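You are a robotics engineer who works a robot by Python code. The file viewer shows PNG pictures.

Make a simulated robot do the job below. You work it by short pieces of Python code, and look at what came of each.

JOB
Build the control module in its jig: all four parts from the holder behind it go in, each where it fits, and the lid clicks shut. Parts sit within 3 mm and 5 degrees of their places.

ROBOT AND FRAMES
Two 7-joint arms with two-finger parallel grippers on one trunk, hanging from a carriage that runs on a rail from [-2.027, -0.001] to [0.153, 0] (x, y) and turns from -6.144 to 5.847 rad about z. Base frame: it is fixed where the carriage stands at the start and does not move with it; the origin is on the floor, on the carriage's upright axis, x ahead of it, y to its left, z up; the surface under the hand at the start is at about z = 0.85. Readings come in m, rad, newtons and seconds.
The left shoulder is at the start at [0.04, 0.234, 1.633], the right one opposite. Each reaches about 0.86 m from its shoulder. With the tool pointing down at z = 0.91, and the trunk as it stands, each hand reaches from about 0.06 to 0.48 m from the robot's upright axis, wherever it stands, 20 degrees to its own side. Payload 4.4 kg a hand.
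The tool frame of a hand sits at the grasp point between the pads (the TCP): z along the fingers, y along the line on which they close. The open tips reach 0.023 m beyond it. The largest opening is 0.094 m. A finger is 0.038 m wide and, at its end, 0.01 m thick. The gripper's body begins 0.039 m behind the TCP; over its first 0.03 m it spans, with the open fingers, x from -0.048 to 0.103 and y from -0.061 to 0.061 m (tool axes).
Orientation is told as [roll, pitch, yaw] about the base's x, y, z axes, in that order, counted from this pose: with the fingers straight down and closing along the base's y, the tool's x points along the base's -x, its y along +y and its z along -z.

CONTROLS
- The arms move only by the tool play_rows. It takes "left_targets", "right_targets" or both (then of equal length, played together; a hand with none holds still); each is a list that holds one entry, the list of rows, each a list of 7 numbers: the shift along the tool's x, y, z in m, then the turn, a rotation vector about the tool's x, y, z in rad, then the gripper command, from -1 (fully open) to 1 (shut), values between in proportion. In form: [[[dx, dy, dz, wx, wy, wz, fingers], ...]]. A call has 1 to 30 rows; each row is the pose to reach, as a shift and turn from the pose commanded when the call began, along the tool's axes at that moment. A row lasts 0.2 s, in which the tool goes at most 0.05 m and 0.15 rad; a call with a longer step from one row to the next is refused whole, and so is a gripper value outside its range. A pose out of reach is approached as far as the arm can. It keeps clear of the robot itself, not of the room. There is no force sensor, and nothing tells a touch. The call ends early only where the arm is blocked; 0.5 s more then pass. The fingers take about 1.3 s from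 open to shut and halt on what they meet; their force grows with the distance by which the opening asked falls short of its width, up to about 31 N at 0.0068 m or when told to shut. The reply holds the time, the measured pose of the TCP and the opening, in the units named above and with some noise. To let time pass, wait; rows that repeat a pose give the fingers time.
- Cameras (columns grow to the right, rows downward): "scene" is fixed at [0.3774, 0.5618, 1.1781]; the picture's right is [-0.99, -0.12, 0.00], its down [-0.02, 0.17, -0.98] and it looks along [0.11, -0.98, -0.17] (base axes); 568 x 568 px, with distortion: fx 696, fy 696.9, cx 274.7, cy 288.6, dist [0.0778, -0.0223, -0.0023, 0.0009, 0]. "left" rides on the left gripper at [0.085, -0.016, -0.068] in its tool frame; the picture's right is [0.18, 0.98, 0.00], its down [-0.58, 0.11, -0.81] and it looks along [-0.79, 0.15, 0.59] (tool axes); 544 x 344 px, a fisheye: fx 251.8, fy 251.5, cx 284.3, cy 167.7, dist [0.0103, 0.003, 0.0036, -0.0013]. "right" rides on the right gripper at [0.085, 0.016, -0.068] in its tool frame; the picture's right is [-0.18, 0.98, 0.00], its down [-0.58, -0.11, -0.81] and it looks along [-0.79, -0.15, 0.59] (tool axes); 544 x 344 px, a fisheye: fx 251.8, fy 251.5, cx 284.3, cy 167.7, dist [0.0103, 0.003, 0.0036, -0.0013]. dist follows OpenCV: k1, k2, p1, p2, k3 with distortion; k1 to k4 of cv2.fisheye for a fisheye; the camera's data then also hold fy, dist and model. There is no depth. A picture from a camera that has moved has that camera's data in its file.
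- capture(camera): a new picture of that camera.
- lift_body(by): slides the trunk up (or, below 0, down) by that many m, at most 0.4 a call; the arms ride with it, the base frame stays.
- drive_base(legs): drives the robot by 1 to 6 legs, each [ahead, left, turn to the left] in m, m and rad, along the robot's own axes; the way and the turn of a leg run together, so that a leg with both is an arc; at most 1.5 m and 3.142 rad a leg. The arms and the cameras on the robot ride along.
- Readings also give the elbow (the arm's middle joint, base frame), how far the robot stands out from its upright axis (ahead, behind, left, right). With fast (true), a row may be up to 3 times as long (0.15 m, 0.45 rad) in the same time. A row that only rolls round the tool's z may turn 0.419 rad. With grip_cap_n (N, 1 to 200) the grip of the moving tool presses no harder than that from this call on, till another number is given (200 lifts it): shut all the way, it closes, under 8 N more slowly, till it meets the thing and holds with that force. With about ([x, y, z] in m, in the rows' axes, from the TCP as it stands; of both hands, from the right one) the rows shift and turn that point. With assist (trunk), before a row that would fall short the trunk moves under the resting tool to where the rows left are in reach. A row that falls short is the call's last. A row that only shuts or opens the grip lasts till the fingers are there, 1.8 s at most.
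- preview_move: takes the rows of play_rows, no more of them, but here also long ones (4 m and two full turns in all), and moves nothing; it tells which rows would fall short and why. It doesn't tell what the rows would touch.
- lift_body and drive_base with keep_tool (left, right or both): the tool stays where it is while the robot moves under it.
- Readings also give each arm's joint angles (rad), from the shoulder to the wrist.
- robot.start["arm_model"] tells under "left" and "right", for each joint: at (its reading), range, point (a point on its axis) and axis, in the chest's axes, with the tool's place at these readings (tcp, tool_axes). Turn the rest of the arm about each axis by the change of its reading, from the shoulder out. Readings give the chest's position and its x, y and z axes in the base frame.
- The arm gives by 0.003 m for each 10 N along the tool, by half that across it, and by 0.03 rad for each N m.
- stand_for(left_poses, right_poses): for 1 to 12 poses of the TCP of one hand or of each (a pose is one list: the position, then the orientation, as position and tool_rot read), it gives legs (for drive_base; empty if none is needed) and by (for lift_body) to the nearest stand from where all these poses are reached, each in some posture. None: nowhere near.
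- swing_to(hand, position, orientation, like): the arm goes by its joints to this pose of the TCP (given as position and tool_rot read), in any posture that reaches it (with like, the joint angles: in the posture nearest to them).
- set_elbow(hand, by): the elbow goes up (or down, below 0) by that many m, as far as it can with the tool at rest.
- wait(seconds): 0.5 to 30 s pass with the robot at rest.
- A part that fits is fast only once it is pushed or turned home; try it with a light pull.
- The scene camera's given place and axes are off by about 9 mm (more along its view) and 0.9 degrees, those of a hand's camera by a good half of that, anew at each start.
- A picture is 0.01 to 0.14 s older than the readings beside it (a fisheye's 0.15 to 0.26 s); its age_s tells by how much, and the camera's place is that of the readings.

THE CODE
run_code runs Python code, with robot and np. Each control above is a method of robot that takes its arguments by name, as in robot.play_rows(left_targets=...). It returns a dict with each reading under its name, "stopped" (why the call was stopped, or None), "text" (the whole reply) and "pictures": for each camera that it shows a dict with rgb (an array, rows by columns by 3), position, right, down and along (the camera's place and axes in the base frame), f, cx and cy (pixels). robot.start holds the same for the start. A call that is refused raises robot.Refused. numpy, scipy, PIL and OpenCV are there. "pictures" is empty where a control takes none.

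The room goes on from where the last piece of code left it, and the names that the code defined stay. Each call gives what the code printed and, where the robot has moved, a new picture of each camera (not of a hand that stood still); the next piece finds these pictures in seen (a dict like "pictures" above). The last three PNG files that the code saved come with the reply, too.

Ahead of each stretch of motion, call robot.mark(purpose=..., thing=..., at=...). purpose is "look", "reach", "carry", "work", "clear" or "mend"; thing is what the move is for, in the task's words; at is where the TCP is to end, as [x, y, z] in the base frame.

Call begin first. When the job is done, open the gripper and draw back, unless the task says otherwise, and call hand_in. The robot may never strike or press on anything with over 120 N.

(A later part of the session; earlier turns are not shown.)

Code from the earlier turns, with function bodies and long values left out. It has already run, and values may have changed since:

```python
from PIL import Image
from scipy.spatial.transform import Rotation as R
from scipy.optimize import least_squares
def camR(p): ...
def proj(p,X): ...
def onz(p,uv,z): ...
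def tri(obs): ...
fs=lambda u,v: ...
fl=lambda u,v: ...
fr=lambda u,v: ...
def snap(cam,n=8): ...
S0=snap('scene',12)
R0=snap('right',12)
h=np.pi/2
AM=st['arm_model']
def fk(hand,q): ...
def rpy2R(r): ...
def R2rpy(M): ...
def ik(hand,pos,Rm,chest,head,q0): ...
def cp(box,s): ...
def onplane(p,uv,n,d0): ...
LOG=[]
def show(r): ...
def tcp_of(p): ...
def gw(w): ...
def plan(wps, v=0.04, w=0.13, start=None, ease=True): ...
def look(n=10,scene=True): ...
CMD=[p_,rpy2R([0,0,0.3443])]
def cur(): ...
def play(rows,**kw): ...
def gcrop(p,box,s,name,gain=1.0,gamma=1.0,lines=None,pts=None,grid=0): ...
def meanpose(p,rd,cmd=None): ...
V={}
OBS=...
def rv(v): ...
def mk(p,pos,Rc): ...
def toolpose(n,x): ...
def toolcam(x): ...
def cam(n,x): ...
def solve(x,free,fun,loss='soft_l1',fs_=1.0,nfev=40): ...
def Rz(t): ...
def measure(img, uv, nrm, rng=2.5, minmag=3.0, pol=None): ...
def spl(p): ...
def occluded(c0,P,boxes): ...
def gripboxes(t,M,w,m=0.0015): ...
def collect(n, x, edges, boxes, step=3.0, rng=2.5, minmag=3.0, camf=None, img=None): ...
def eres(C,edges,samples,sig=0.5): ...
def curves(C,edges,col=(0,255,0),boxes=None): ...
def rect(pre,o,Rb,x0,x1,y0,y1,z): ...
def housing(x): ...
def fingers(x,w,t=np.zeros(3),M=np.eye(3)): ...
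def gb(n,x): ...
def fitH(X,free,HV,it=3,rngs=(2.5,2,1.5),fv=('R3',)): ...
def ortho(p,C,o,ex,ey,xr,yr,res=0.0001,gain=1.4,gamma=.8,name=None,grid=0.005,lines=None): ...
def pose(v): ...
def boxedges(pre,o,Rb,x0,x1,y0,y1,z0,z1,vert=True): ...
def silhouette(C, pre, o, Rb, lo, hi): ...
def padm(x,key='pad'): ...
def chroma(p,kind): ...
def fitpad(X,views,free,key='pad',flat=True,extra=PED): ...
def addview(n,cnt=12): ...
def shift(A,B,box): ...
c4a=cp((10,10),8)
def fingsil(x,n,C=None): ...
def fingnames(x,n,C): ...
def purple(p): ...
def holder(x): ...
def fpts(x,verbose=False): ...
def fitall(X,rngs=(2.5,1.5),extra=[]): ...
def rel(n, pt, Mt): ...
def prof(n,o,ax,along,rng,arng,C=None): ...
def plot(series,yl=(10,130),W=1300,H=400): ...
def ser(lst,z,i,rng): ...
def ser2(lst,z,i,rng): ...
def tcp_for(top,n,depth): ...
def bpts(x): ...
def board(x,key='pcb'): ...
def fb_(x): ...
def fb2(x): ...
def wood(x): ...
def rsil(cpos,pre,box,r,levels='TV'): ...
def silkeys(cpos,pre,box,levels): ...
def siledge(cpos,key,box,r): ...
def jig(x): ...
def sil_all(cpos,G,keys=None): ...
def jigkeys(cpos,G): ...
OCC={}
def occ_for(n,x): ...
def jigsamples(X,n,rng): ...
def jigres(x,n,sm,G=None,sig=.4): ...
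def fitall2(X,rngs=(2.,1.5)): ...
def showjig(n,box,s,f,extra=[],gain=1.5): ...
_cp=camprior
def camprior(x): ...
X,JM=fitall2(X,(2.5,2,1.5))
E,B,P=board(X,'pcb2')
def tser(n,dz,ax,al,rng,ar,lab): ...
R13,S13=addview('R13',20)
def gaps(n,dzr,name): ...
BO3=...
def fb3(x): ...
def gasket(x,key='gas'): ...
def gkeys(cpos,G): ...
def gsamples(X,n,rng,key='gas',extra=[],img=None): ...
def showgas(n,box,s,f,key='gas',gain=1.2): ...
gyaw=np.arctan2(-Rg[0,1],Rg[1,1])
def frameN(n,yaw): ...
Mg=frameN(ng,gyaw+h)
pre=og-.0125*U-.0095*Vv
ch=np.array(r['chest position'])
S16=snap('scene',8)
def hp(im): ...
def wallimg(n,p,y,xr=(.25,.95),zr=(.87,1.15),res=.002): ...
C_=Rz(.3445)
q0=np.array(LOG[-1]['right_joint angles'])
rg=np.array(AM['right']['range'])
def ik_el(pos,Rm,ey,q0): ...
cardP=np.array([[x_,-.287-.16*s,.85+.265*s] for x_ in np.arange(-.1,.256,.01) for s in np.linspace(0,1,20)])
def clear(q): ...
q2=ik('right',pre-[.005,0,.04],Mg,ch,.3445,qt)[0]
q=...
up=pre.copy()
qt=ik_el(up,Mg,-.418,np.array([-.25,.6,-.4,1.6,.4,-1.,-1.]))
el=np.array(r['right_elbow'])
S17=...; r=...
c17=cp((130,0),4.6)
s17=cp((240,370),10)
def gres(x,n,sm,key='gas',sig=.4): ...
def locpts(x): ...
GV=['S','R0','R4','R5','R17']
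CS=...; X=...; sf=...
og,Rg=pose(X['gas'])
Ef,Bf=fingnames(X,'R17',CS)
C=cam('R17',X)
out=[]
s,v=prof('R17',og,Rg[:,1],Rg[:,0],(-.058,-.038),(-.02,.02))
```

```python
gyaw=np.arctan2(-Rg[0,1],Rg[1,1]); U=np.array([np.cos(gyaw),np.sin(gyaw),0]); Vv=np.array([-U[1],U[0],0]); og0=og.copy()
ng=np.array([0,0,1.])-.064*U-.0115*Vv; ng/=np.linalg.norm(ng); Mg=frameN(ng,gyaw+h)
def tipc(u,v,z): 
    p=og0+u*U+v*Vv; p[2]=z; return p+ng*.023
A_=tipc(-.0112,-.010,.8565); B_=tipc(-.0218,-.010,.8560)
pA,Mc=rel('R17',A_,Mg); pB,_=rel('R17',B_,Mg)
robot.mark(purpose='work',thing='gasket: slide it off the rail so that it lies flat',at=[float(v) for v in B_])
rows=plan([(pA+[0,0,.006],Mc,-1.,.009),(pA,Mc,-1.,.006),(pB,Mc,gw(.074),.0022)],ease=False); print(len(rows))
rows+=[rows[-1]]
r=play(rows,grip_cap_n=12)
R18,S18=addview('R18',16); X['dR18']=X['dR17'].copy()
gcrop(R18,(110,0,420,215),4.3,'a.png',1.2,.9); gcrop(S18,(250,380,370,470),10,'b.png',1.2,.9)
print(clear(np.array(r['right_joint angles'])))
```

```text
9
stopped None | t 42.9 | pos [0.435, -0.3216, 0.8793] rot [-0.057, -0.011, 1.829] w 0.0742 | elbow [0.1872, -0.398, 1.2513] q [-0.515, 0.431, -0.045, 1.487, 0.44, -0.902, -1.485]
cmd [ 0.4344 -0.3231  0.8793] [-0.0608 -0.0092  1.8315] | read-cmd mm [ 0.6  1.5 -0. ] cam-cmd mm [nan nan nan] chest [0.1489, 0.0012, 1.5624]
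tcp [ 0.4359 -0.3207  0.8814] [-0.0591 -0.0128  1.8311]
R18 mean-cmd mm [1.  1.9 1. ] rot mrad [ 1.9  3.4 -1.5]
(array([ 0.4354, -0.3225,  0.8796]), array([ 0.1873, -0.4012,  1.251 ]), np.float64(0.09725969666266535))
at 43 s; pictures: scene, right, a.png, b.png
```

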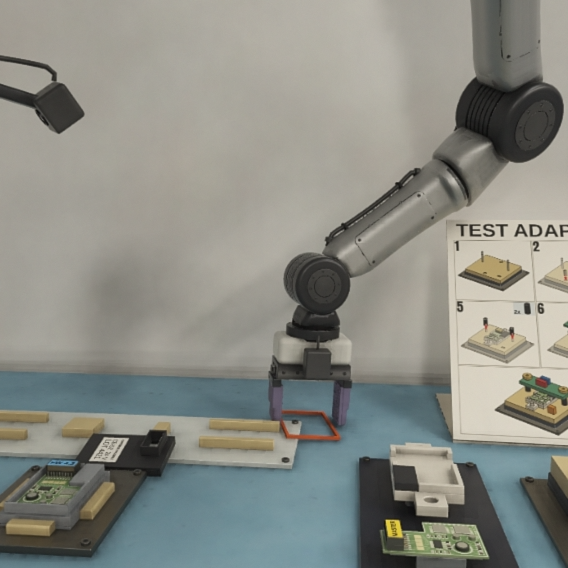

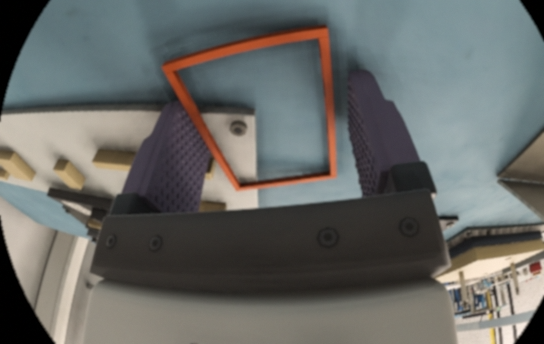

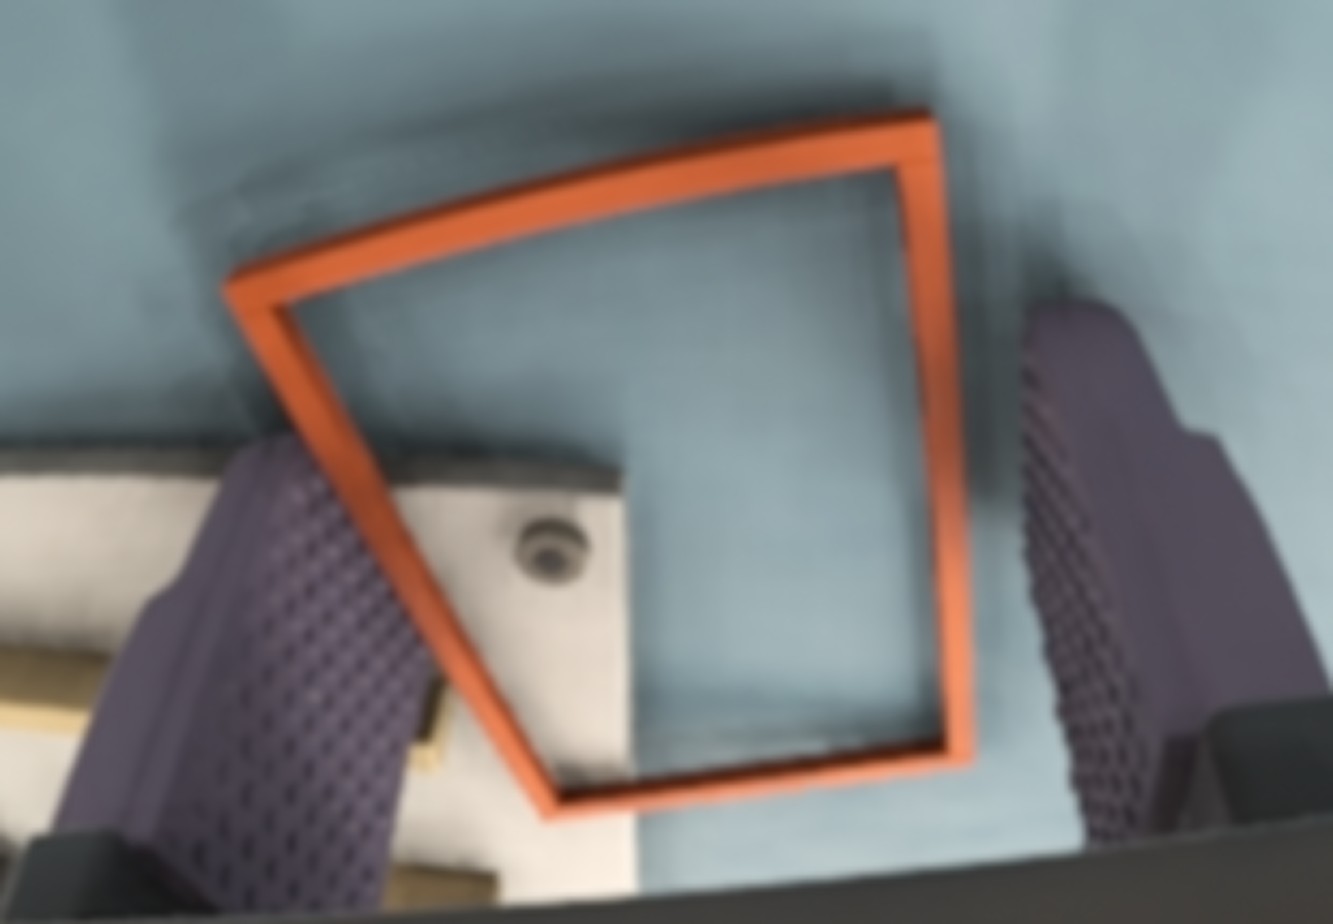

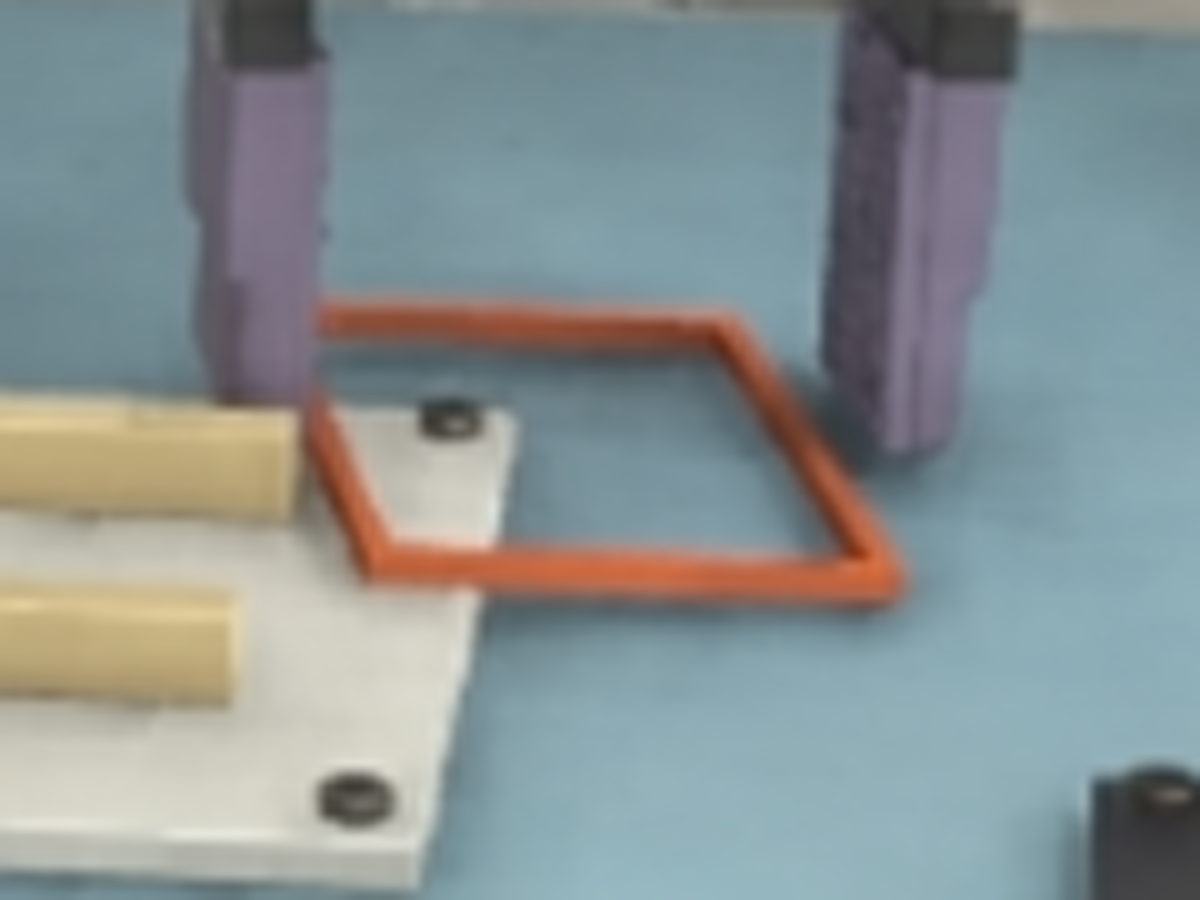

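```python
c18=cp((110,0),4.3); s18=cp((250,380),10)
X['gas2']=np.r_[og0[:2]-.018*U[:2],.8553,.005,-.065,gyaw]; X['dilSR18']=X['dilS']; X['dilR18']=0.
def loc18(x):
    hq=x['hc_']; rl=x['rail']
    L_=[(x['H2'],c18(548,560)),([hq[0],hq[1],x['zh']],c18(624,493)),([rl[0],x['r2'][0],x['zh']],c18(500,872)),([rl[0],rl[2],rl[3]],c18(440,770))]
    return np.concatenate([(proj(cam('R18',x),P)[0]-uv)/.5 for P,uv in L_])
def cornerres(x,n,key,pts):
    o,Rb=pose(x[key]); return np.concatenate([proj(cam(n,x),o+Rb@[s*x['gw_'],t*x['gl'],0])[0]-uv for (s,t),uv in pts])
X=solve(X,['gas2','dR18'],lambda x:np.r_[cornerres(x,'R18','gas2',[((1,-1),c18(220,288)),((-1,-1),c18(940,118)),((1,1),c18(545,825)),((-1,1),c18(978,765))]),cornerres(x,'S','gas2',[((-1,-1),s18(737,312)),((-1,1),s18(908,575)),((1,1),s18(360,560))]),loc18(x),_cp(x)])
for rng in(2.5,2,1.5):
    GM={n:gsamples(X,n,rng+.5,'gas2',img=None) for n in('SR18',)}
    sv=occ_for; occ_for=lambda n,x:[]; GM['R18']=gsamples(X,'R18',rng,'gas2'); occ_for=sv
    CS=cam('S',X); Ef,Bf=fingnames(X,'R18',CS); sf=collect('SR18',X,Ef,Bf+[(np.zeros(3),np.eye(3),[.468,-.284,.85],[.56,-.274,.868])],step=2.5,rng=rng,camf=CS)
    X=solve(X,['gas2','dR18'],lambda x:np.concatenate([gres(x,n,GM[n],'gas2') for n in GM]+[loc18(x),eres(CS,fingsil(x,'R18')[0],sf,.4),_cp(x)]),nfev=10)
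for k in['gas2','dR18']: print(k,np.round(X[k]*1000,2),X['_sd'][k].round(2))
print(np.round(loc18(X)*.5,1))
og,Rg=pose(X['gas2']); t18,M18=toolpose('R18',X)
print('bottom corners',[(og+Rg@[s*X['gw_'],t*X['gl'],-X['gt']]).round(4) for s in(-1,1) for t in(-1,1)])
print('gasket top centre in tool',M18.T@(og-t18),'normal in tool',M18.T@Rg[:,2],'long axis',M18.T@Rg[:,1])
print('tips',[(t18+M18@[a_,s*y_,.023]).round(4) for s in(-1,1) for y_ in(.0378,.045) for a_ in(-.019,.019)])
showgas('R18',(140,10,390,200),5,'a.png','gas2')
Ef,Bf=fingnames(X,'R18',CS); G=gasket(X,'gas2'); gcrop(S18,(255,395,355,450),13,'b.png',1.2,.9,curves(CS,Ef,boxes=Bf)+curves(CS,sil_all(CS['position'],G,gkeys(CS['position'],G))),np.concatenate([s[2] for s in sf]))
```

```text
gas2 [ 436.27 -308.94  856.37   38.23  -78.65  252.95] [0.12 0.25 0.12 2.62 4.78 3.31]
dR18 [-0.26 -0.38 -1.81 -2.91  0.16  2.48] [0.13 0.27 0.21 3.08 3.29 2.73]
[ 0.3 -0.8 -0.8  0.3  0.1 -0.4  0.1  0.2]
bottom corners [array([ 0.4161, -0.366 ,  0.85  ]), array([ 0.3909, -0.2687,  0.8517]), array([ 0.4821, -0.349 ,  0.8559]), array([ 0.4569, -0.2517,  0.8576])]
gasket top centre in tool [-0.0117 -0.003   0.0225] normal in tool [ 0.0075  0.0287 -0.9996] long axis [-0.9999 -0.0085 -0.0077]
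tips [array([ 0.468 , -0.2929,  0.8579]), array([ 0.4778, -0.3296,  0.8575]), array([ 0.4749, -0.291 ,  0.8583]), array([ 0.4847, -0.3277,  0.8579]), array([ 0.395 , -0.3124,  0.8536]), array([ 0.4049, -0.3491,  0.8532]), array([ 0.3881, -0.3142,  0.8532]), array([ 0.3979, -0.3509,  0.8528])]
at 43 s; pictures: a.png, b.png
```

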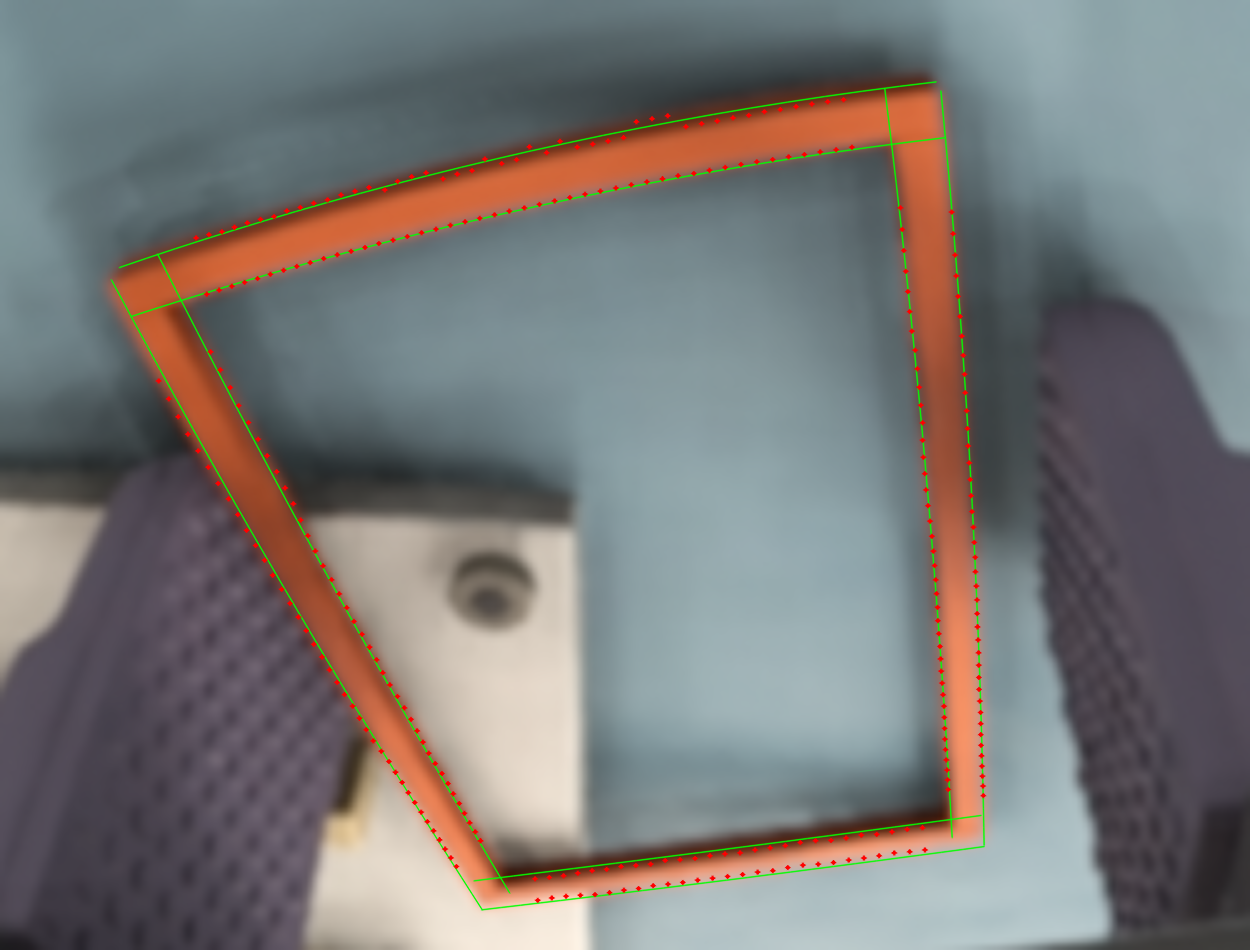

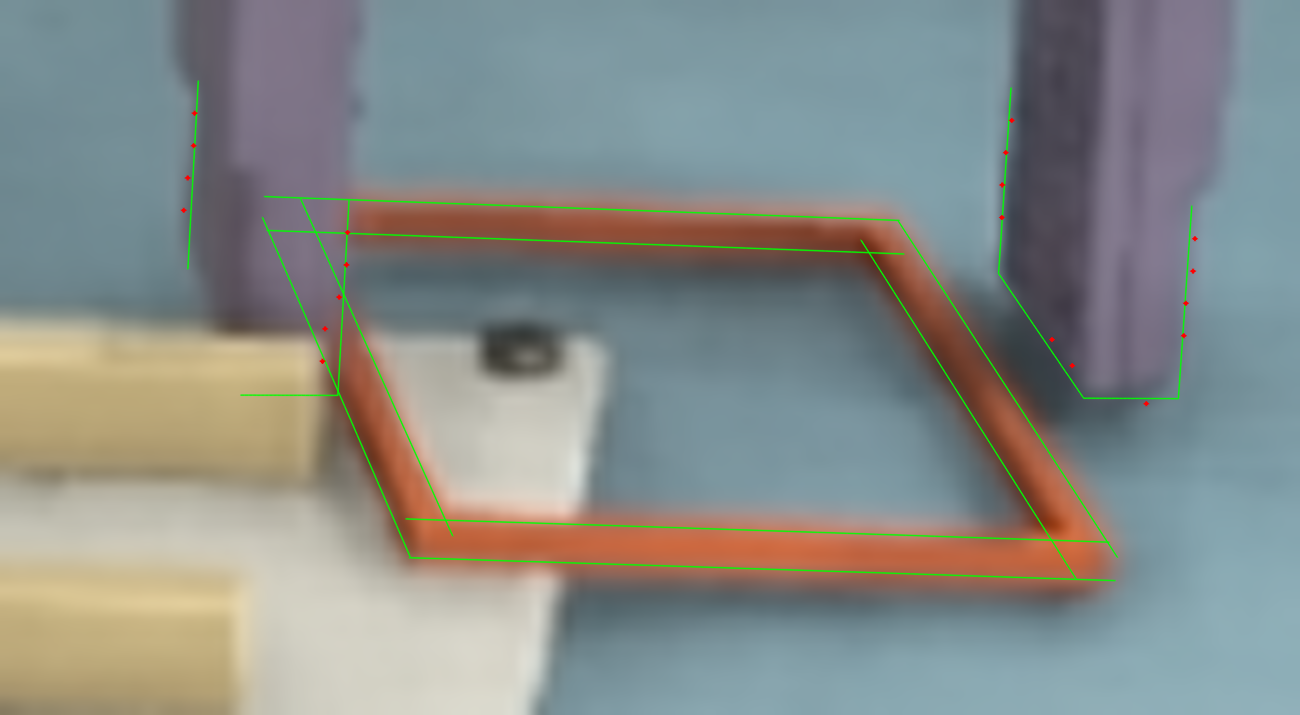

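```python
p0,M0=cur()
M1=M0@rv([.010,0,.004]); n_t=M18.T@Rg[:,2]; print('normal after turn',rv([.010,0,.004]).T@n_t)
tipc0=p0+M0@[0,0,.023]; p1=tipc0+M0@[0,-.0027,.003]-M1@[0,0,.023]
robot.mark(purpose='reach',thing='gasket',at=[float(v) for v in p1])
rows=plan([(p1,M1,gw(.074),.0025)],ease=False); rows+=[rows[-1],rows[-1][:6]+[gw(.063)]]
r=play(rows,grip_cap_n=12)
R19,S19=addview('R19',16); X['dR19']=X['dR18'].copy()
gcrop(R19,(110,0,420,215),4.3,'a.png',1.2,.9); gcrop(S19,(255,395,355,450),13,'b.png',1.2,.9)
```

```text
normal after turn [ 0.0076  0.0187 -0.9998]
stopped None | t 44.5 | pos [0.437, -0.3223, 0.8774] rot [-0.065, -0.01, 1.831] w 0.0675 | elbow [0.1875, -0.3991, 1.246] q [-0.508, 0.429, -0.047, 1.473, 0.438, -0.888, -1.489]
cmd [ 0.437  -0.3224  0.8765] [-0.0708 -0.0094  1.8276] | read-cmd mm [0.  0.1 0.9] cam-cmd mm [nan nan nan] chest [0.1489, 0.0011, 1.5624]
tcp [ 0.4389 -0.3203  0.8785] [-0.068  -0.0121  1.832 ]
R19 mean-cmd mm [1.  1.1 1.4] rot mrad [0.5 4.6 4. ]
at 45 s; pictures: scene, right, a.png, b.png
```

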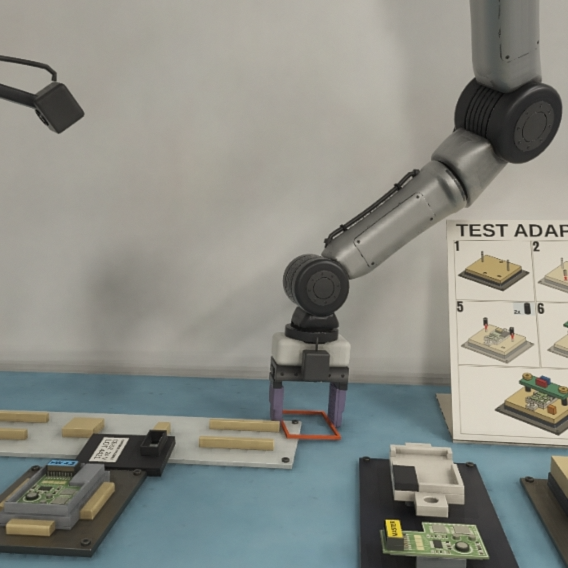

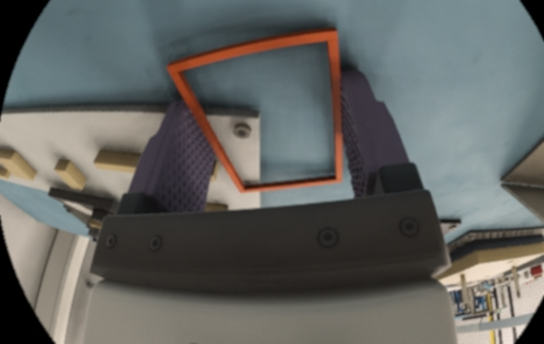

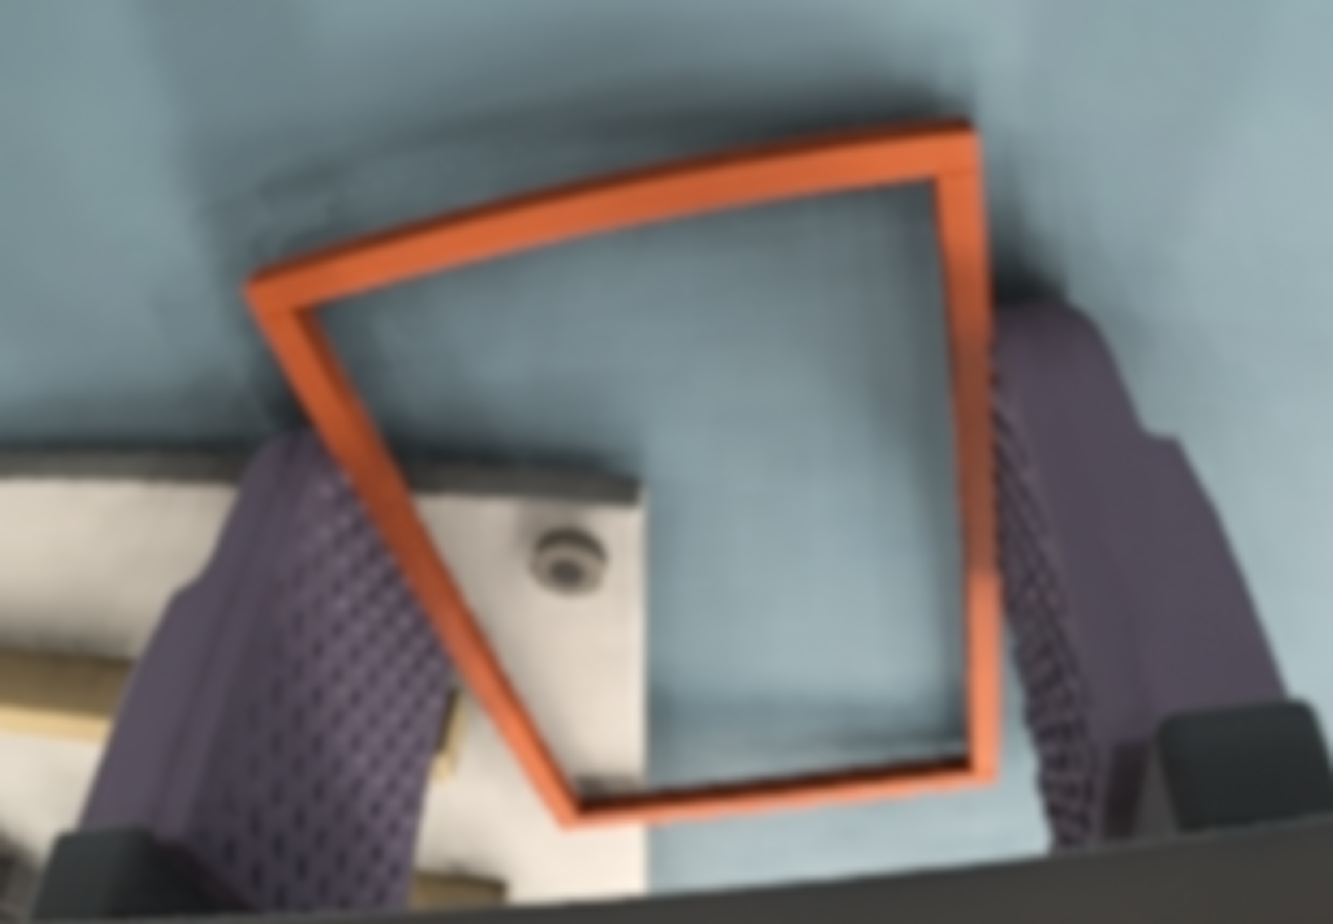

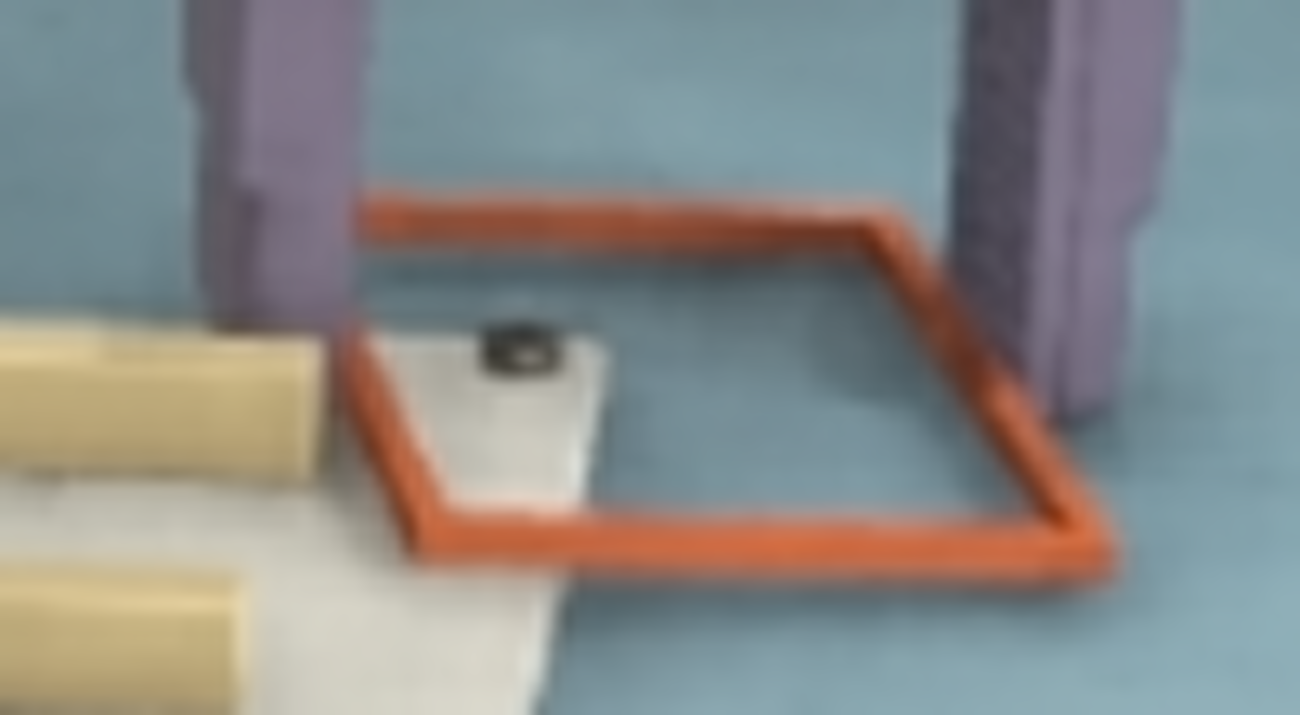

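```python
def gasket_in_hand(n,init):
    Xt=dict(X); Xt['gh']=np.array(init,float); TC=toolcam(X); F=np.diag([1.,-1,-1])
    # pose is given in the tool frame turned z-up (x, -y, -z)
    C=mk(R0,F@TC['position'],F@camR(TC))
    for rng in(3.5,2.5,1.5,1.5):
        G=gasket(Xt,'gh'); ks=gkeys(C['position'],G); E=sil_all(C['position'],G,ks); E={k:(A+(B-A)*.09,A+(B-A)*.91) for k,(A,B) in E.items()}
        sm=[(k,.09+.82*ts,uv,nr,mg) for k,ts,uv,nr,mg in collect(n,Xt,E,[],rng=rng,step=3,minmag=6,img=chroma(V[n],'r'),camf=C)]
        Xt=solve(Xt,['gh'],lambda x:eres(C,sil_all(C['position'],gasket(x,'gh'),[s[0] for s in sm]),sm,.4))
    o,Rb=pose(Xt['gh']); o=F@o; Rb=F@Rb
    top=lambda y:o[2]-(Rb[0,2]*(0-o[0])+Rb[1,2]*(y-o[1]))/Rb[2,2]
    print(n,'centre',(o*1000).round(2),'normal',Rb[:,2],'long',Rb[:,1],'top z at fingers',round(top(-.034)*1000,2),round(top(.034)*1000,2),'sd',Xt['_sd']['gh'].round(2))
    return o,Rb,Xt['gh']
o19,R19b,gh=gasket_in_hand('R19',[-.0115,0,-.0202,0,0,h])
```

```text
R19 centre [-11.72   0.12  19.99] normal [ 0.015   0.0054 -0.9999] long [-0.9999 -0.0029 -0.015 ] top z at fingers 19.98 20.35 sd [0.15 0.08 0.2  7.18 3.06 2.24]
at 45 s; pictures: none, as the robot has not moved
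```

```python
Mt=rpy2R([0,0,h-.003])@rv([-.004,.010,-.002]); print('gasket normal there',Mt@R19b[:,2],'long',Mt@R19b[:,1])
tgt=np.array([.6630,-.0598,.8875])-Mt@o19; print(tgt)
robot.mark(purpose='carry',thing='gasket',at=[float(tgt[0]),float(tgt[1]),0.893])
p0,M0=cur()
rows=plan([(p0+[-.001,0,.012],M0,None,.006),(p0+[.0,.008,.045],frameN([-.02,0,1],gyaw+h-.02),None,.02),(tgt+[-.012,-.014,.024],Mt,None,.04),(tgt+[0,0,.010],Mt,None,.015),(tgt,Mt,None,.008)]); print(len(rows))
print(robot.preview_move(right_targets=[rows])['text'])
r=play(rows)
R20,S20=addview('R20',20)
gcrop(R20,(130,0,400,200),5,'a.png',1.4,.85); gcrop(S20,(0,430,125,550),10,'b.png',1.4,.9)
o20,R20b,gh=gasket_in_hand('R20',gh)
```

```text
gasket normal there [-0.0014 -0.005   1.    ] long [0.0039 1.     0.005 ]
[ 0.6632 -0.0713  0.9076]
16
every row is in reach
stopped None | t 48.1 | pos [0.664, -0.0719, 0.9082] rot [0.003, 0.01, 1.573] w 0.0674 | elbow [0.3972, -0.1947, 1.2114] q [0.264, 0.101, -0.192, 0.972, 0.147, -1.223, -1.121]
cmd [ 0.6632 -0.0713  0.9076] [0.004  0.01   1.5698] | read-cmd mm [ 0.8 -0.6  0.6] cam-cmd mm [nan nan nan] chest [0.1489, 0.0012, 1.5624]
tcp [ 0.6641 -0.0719  0.9081] [0.0022 0.0109 1.5765]
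R20 mean-cmd mm [ 0.9 -0.6  0.6] rot mrad [-0.5 -1.4  4.9]
R20 centre [-11.5    0.06  20.34] normal [ 0.005   0.0054 -1.    ] long [-1.     -0.0043 -0.005 ] top z at fingers 20.22 20.58 sd [0.16 0.08 0.2  6.72 2.9  2.4 ]
at 48 s; pictures: scene, right, a.png, b.png
```

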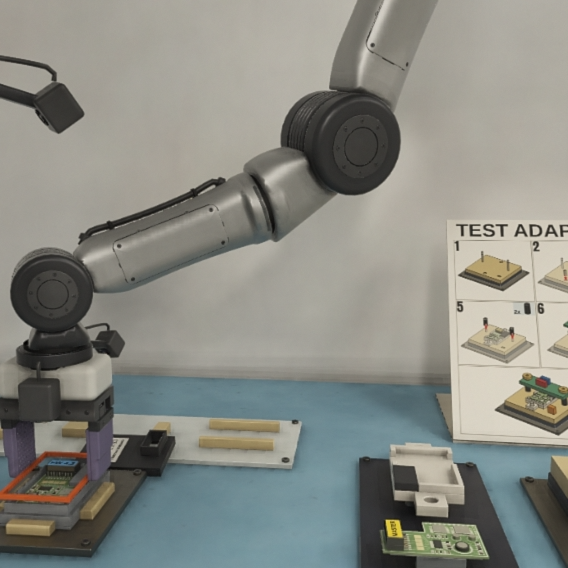

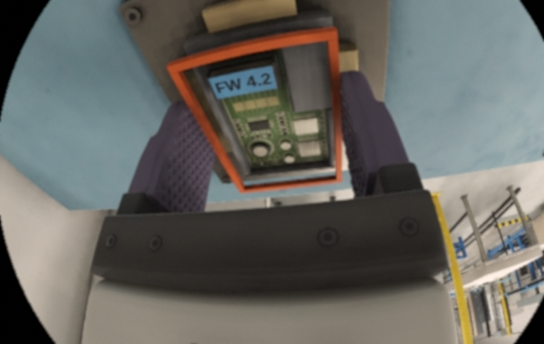

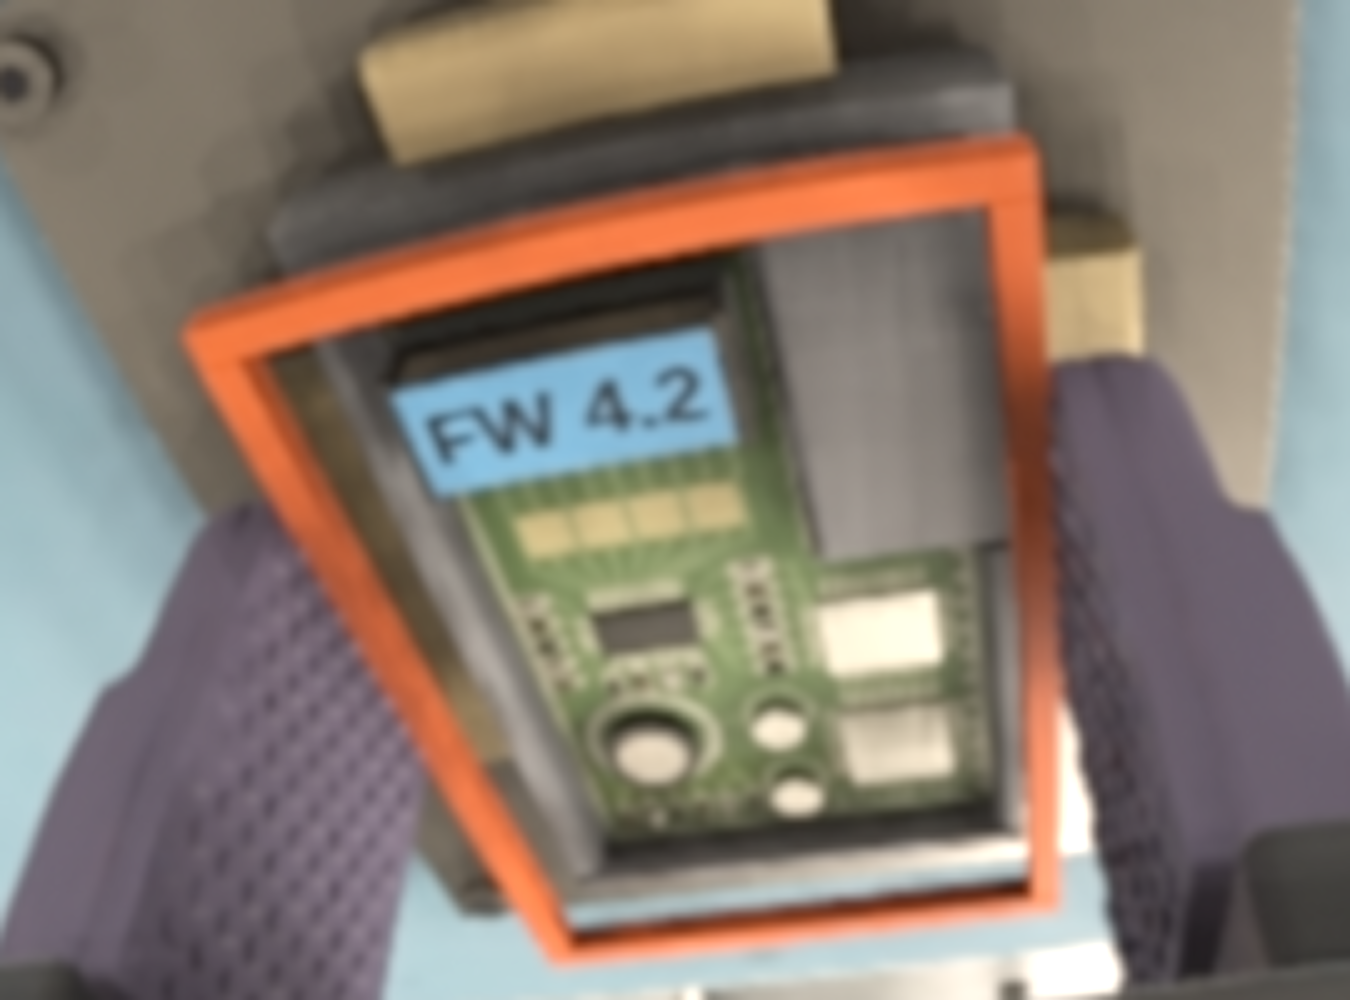

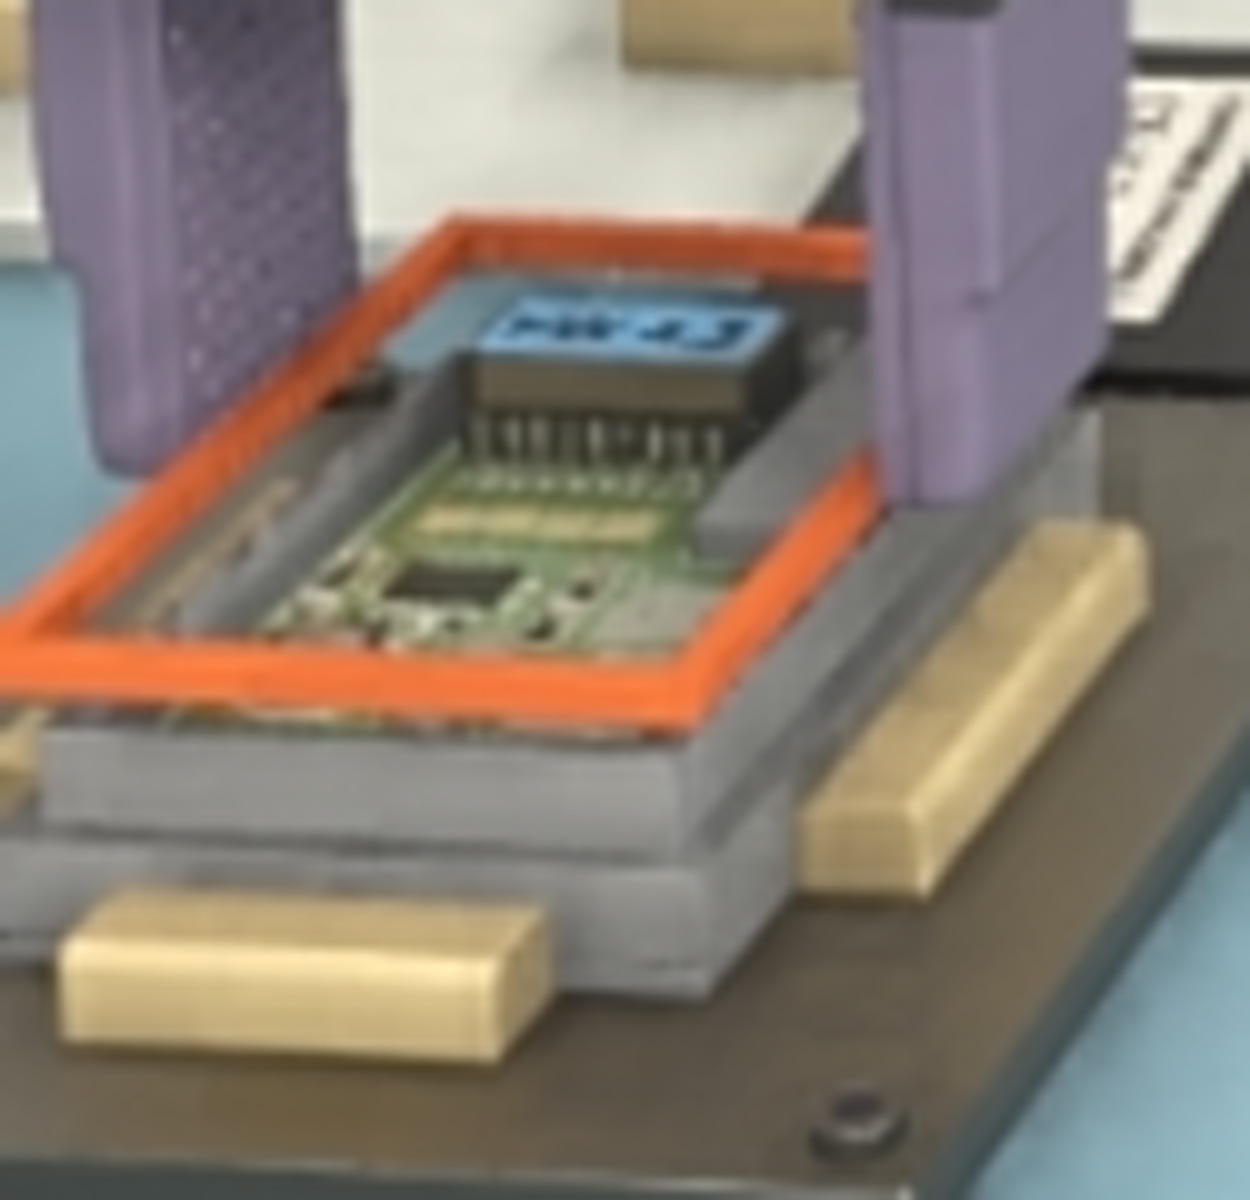

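```python
for nm,box in(('near -x',(62,509,76,531)),('near +x',(1,505,14,517)),('far -x',(98,461,113,480))):
    print(nm,shift(S0,S16,box))
c20=cp((130,0),5); s20=cp((0,430),10)
X['hs']=np.array([-.0004,0.,0.])
def hT(x,P):  # a point of the housing at the start -> now
    o=np.array([x['hx'],x['hy'],0]); return o+Rz(x['hs'][2])@(np.array(P)-o)+[x['hs'][0],x['hs'][1],0]
BO3['R20']={k:c20(*v) for k,v in dict(cap=(655,755),chip=(645,625),sc1=(777,730),sc2=(798,800),k4=(712,326),k1=(740,443),k2=(438,498),k3=(388,392)).items()}
X['gas3']=np.array([.6635,-.060,.8878,0,0,0.]); X['dilSR20']=X['dilS']; X['dilR20']=0.
def loc20(x):
    C=cam('R20',x); return np.concatenate([(proj(C,P)[0]-uv)/.5 for P,uv in[(x['J3'],c20(12,82)),(hT(x,x['Smm']),c20(1016,88)),(hT(x,[x['hx']+x['kx']-.0003,x['hy']+x['ky'],x['zr']-.0003]),c20(822,560))]])
JM['R20']=None
def woodsamples(n,rng):
    return [s for s in jigsamples(X,n,rng) if s[0][0] in('plate','A','B','C','D')]
og_,Rg_=pose(X['gas3']); OCC['R20']=[(b_[0],b_[1],np.array(b_[2])-.0015,np.array(b_[3])+.0015) for b_,_,_ in gasket(X,'gas3').values()]
for rng in(3,2,1.5):
    sv=occ_for; GM={}; occ_for=lambda n,x:gripboxes(*toolpose('R20',x),.0684,.0003) if n[0]=='S' else []
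    GM={n:gsamples(X,n,rng+.5,'gas3') for n in('R20','SR20')}; occ_for=sv
    JM['R20']=woodsamples('R20',rng); CS=cam('S',X); Ef,Bf=fingnames(X,'R20',CS); sf=collect('SR20',X,Ef,Bf,step=2.5,rng=rng,camf=CS)
    X=solve(X,['gas3','dR20','pcb3','dR15'],lambda x:np.concatenate([gres(x,n,GM[n],'gas3') for n in GM]+[loc20(x),fb3(x),jigres(x,'R20',JM['R20']),eres(CS,fingsil(x,'R20')[0],sf,.6),_cp(x)*.6]),nfev=10)
for k in['gas3','dR20','pcb3']: print(k,np.round(X[k]*1000,2),X['_sd'][k].round(2))
print(np.round(loc20(X)*.5,1),np.round(fb3(X)*.4,1))
G=gasket(X,'gas3'); C=cam('R20',X); E,B=housing(X); E={k:(hT(X,e[0]),hT(X,e[1])) for k,e in E.items() if k[:3] in('rim','ste','key') or k[:2]=='in'}
showjig('R20',(130,0,400,200),5,'a.png',curves(C,sil_all(C['position'],G,gkeys(C['position'],G)),(0,0,255))+curves(C,E,(255,255,0),B+OCC['R20']))
gcrop(S20,(0,430,125,550),10,'b.png',1.4,.9,curves(CS,sil_all(CS['position'],G,gkeys(CS['position'],G)),(0,0,255))+curves(CS,E,(255,255,0),B+OCC['R20'])+curves(CS,Ef,boxes=Bf))
```

```text
near -x (0.8646, array([0.48, 0.36], dtype=float32))
Traceback (most recent call last):
  File "code57", line 3, in <module>
    print(nm,shift(S0,S16,box))
             ~~~~~^^^^^^^^^^^^
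  File "code18", line 5, in shift
    w=np.eye(2,3,dtype=np.float32); cc,w=cv2.findTransformECC(g(A),g(B),w,cv2.MOTION_TRANSLATION,(3,100,1e-6),None,1); return round(cc,4),w[:,2].round(2)
                                         ~~~~~~~~~~~~~~~~~~~~^^^^^^^^^^^^^^^^^^^^^^^^^^^^^^^^^^^^^^^^^^^^^^^^^^^^^^^^
cv2.error: OpenCV(4.12.0) /io/opencv/modules/video/src/ecc.cpp:574: error: (-7:Iterations do not converge) NaN encountered. in function 'findTransformECC'
at 48 s; pictures: none, as the robot has not moved
```

```python
V['S16']=S16
def edgeu(p,u0,v0,v1,rng=3):
    vs=np.arange(v0,v1,.5); off,mg=measure(spl(p),np.c_[np.full(len(vs),u0),vs],np.tile([1.,0],(len(vs),1)),rng,2); return round(float(u0+np.nanmedian(off)),2)
def edgev(p,v0,u0,u1,slope=.04,rng=2):
    us=np.arange(u0,u1,1.); off,mg=measure(spl(p),np.c_[us,v0+slope*(us-u0)],np.tile([0,1.],(len(us),1)),rng,2); return round(float(v0+np.nanmean(off)),2)
for nm,p in(('S0',S0),('S13',S13),('S16',S16),('S20',S20)):
    print(nm,'far wall',edgeu(p,103.5,465,469),'far step',edgeu(p,109,472,479),'near left',edgeu(p,4,503,509),'near step',edgeu(p,70.5,519,526),'bottom',edgev(p,528,57,68),'step top',edgev(p,513.5,6,66))
c20=cp((130,0),5); s20=cp((0,430),10)
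X['hs']=np.array([-.0004,0.0002,-.002])
def hT(x,P):
    o=np.array([x['hx'],x['hy'],0]); return o+Rz(x['hs'][2])@(np.array(P)-o)+[x['hs'][0],x['hs'][1],0]
BO3['R20']={k:c20(*v) for k,v in dict(cap=(655,755),chip=(645,625),sc1=(777,730),sc2=(798,800),k4=(712,326),k1=(740,443),k2=(438,498),k3=(388,392)).items()}
X['gas3']=np.array([.6635,-.060,.8878,0,0,0.]); X['dilSR20']=X['dilS']; X['dilR20']=0.
def loc20(x):
    C=cam('R20',x); return np.concatenate([(proj(C,P)[0]-uv)/.5 for P,uv in[(x['J3'],c20(12,82)),(hT(x,x['Smm']),c20(1016,88)),(hT(x,[x['hx']+x['kx']-.0003,x['hy']+x['ky'],x['zr']-.0003]),c20(822,560))]])
def woodsamples(n,rng):
    return [s for s in jigsamples(X,n,rng) if s[0][0] in('plate','A','B','C','D')]
OCC['R20']=[(b_[0],b_[1],np.array(b_[2])-.0015,np.array(b_[3])+.0015) for b_,_,_ in gasket(X,'gas3').values()]
sv=occ_for
for rng in(3,2,1.5):
    occ_for=lambda n,x:gripboxes(*toolpose('R20',x),.0684,.0003) if n[0]=='S' else []
    GM={n:gsamples(X,n,rng+.5,'gas3') for n in('R20','SR20')}; occ_for=sv
    JM['R20']=woodsamples('R20',rng); CS=cam('S',X); Ef,Bf=fingnames(X,'R20',CS); sf=collect('SR20',X,Ef,Bf,step=2.5,rng=rng,camf=CS)
    X=solve(X,['gas3','dR20','pcb3','dR15'],lambda x:np.concatenate([gres(x,n,GM[n],'gas3') for n in GM]+[loc20(x),fb3(x),jigres(x,'R20',JM['R20']),eres(CS,fingsil(x,'R20')[0],sf,.6),_cp(x)*.6]),nfev=10)
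for k in['gas3','dR20','pcb3']: print(k,np.round(X[k]*1000,2),X['_sd'][k].round(2))
print(np.round(loc20(X)*.5,1),np.round(fb3(X)*.4,1))
G=gasket(X,'gas3'); C=cam('R20',X); E,B=housing(X); E={k:(hT(X,e[0]),hT(X,e[1])) for k,e in E.items() if k[:3] in('rim','ste','key') or k[:2]=='in'}
showjig('R20',(130,0,400,200),5,'a.png',curves(C,sil_all(C['position'],G,gkeys(C['position'],G)),(0,0,255))+curves(C,E,(255,255,0),B+OCC['R20']))
gcrop(S20,(0,430,125,550),10,'b.png',1.4,.9,curves(CS,sil_all(CS['position'],G,gkeys(CS['position'],G)),(0,0,255))+curves(CS,E,(255,255,0),B+OCC['R20'])+curves(CS,Ef,boxes=Bf))
```

```text
S0 far wall 103.59 far step 108.83 near left 3.34 near step 70.09 bottom 528.22 step top 513.53
S13 far wall 103.6 far step 109.06 near left 3.25 near step 70.27 bottom 528.25 step top 513.15
S16 far wall 103.91 far step 109.44 near left 3.59 near step 70.39 bottom 528.41 step top 513.49
code58:4: RuntimeWarning: All-NaN slice encountered
  vs=np.arange(v0,v1,.5); off,mg=measure(spl(p),np.c_[np.full(len(vs),u0),vs],np.tile([1.,0],(len(vs),1)),rng,2); return round(float(u0+np.nanmedian(off)),2)
S20 far wall nan far step 109.46 near left 3.46 near step 70.48 bottom 528.43 step top 513.72
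gas3 [663.88 -59.87 887.83   0.08  -8.1    1.03] [0.09 0.11 0.08 1.71 3.17 2.53]
dR20 [0.11 0.26 0.66 2.55 2.06 1.73] [0.11 0.09 0.12 1.57 2.17 1.75]
pcb3 [662.39 -59.07 873.75  -2.89  -3.51  -6.26] [0.13 0.15 0.19 4.83 9.38 3.34]
[-0.1 -0.2 -1.5 -0.9  0.   0.8] [ 0.1 -0.3  0.3 -0.3  0.3  0.2  0.2  0.3  0.1  0.1 -0.4 -0.5 -0.  -0.2 -0.2  0.6  0.4  0.2  0.6 -0.6 -0.9 -0.3  0.2 -0.2  0.6 -0.2 -0.5  0.3  0.7  0.8  0.1
 -0.5 -0.7 -0.9  0.1  0.2  0.  -0.8 -1.6 -0.5 -0.8  0.4 -0.1 -0.3 -0.1  0.5 -0.5  0.5  0.2 -0.2 -1.8  0.7 -0.  -0.2 -0.4 -0.   0.1 -0. ]
at 48 s; pictures: a.png, b.png
```

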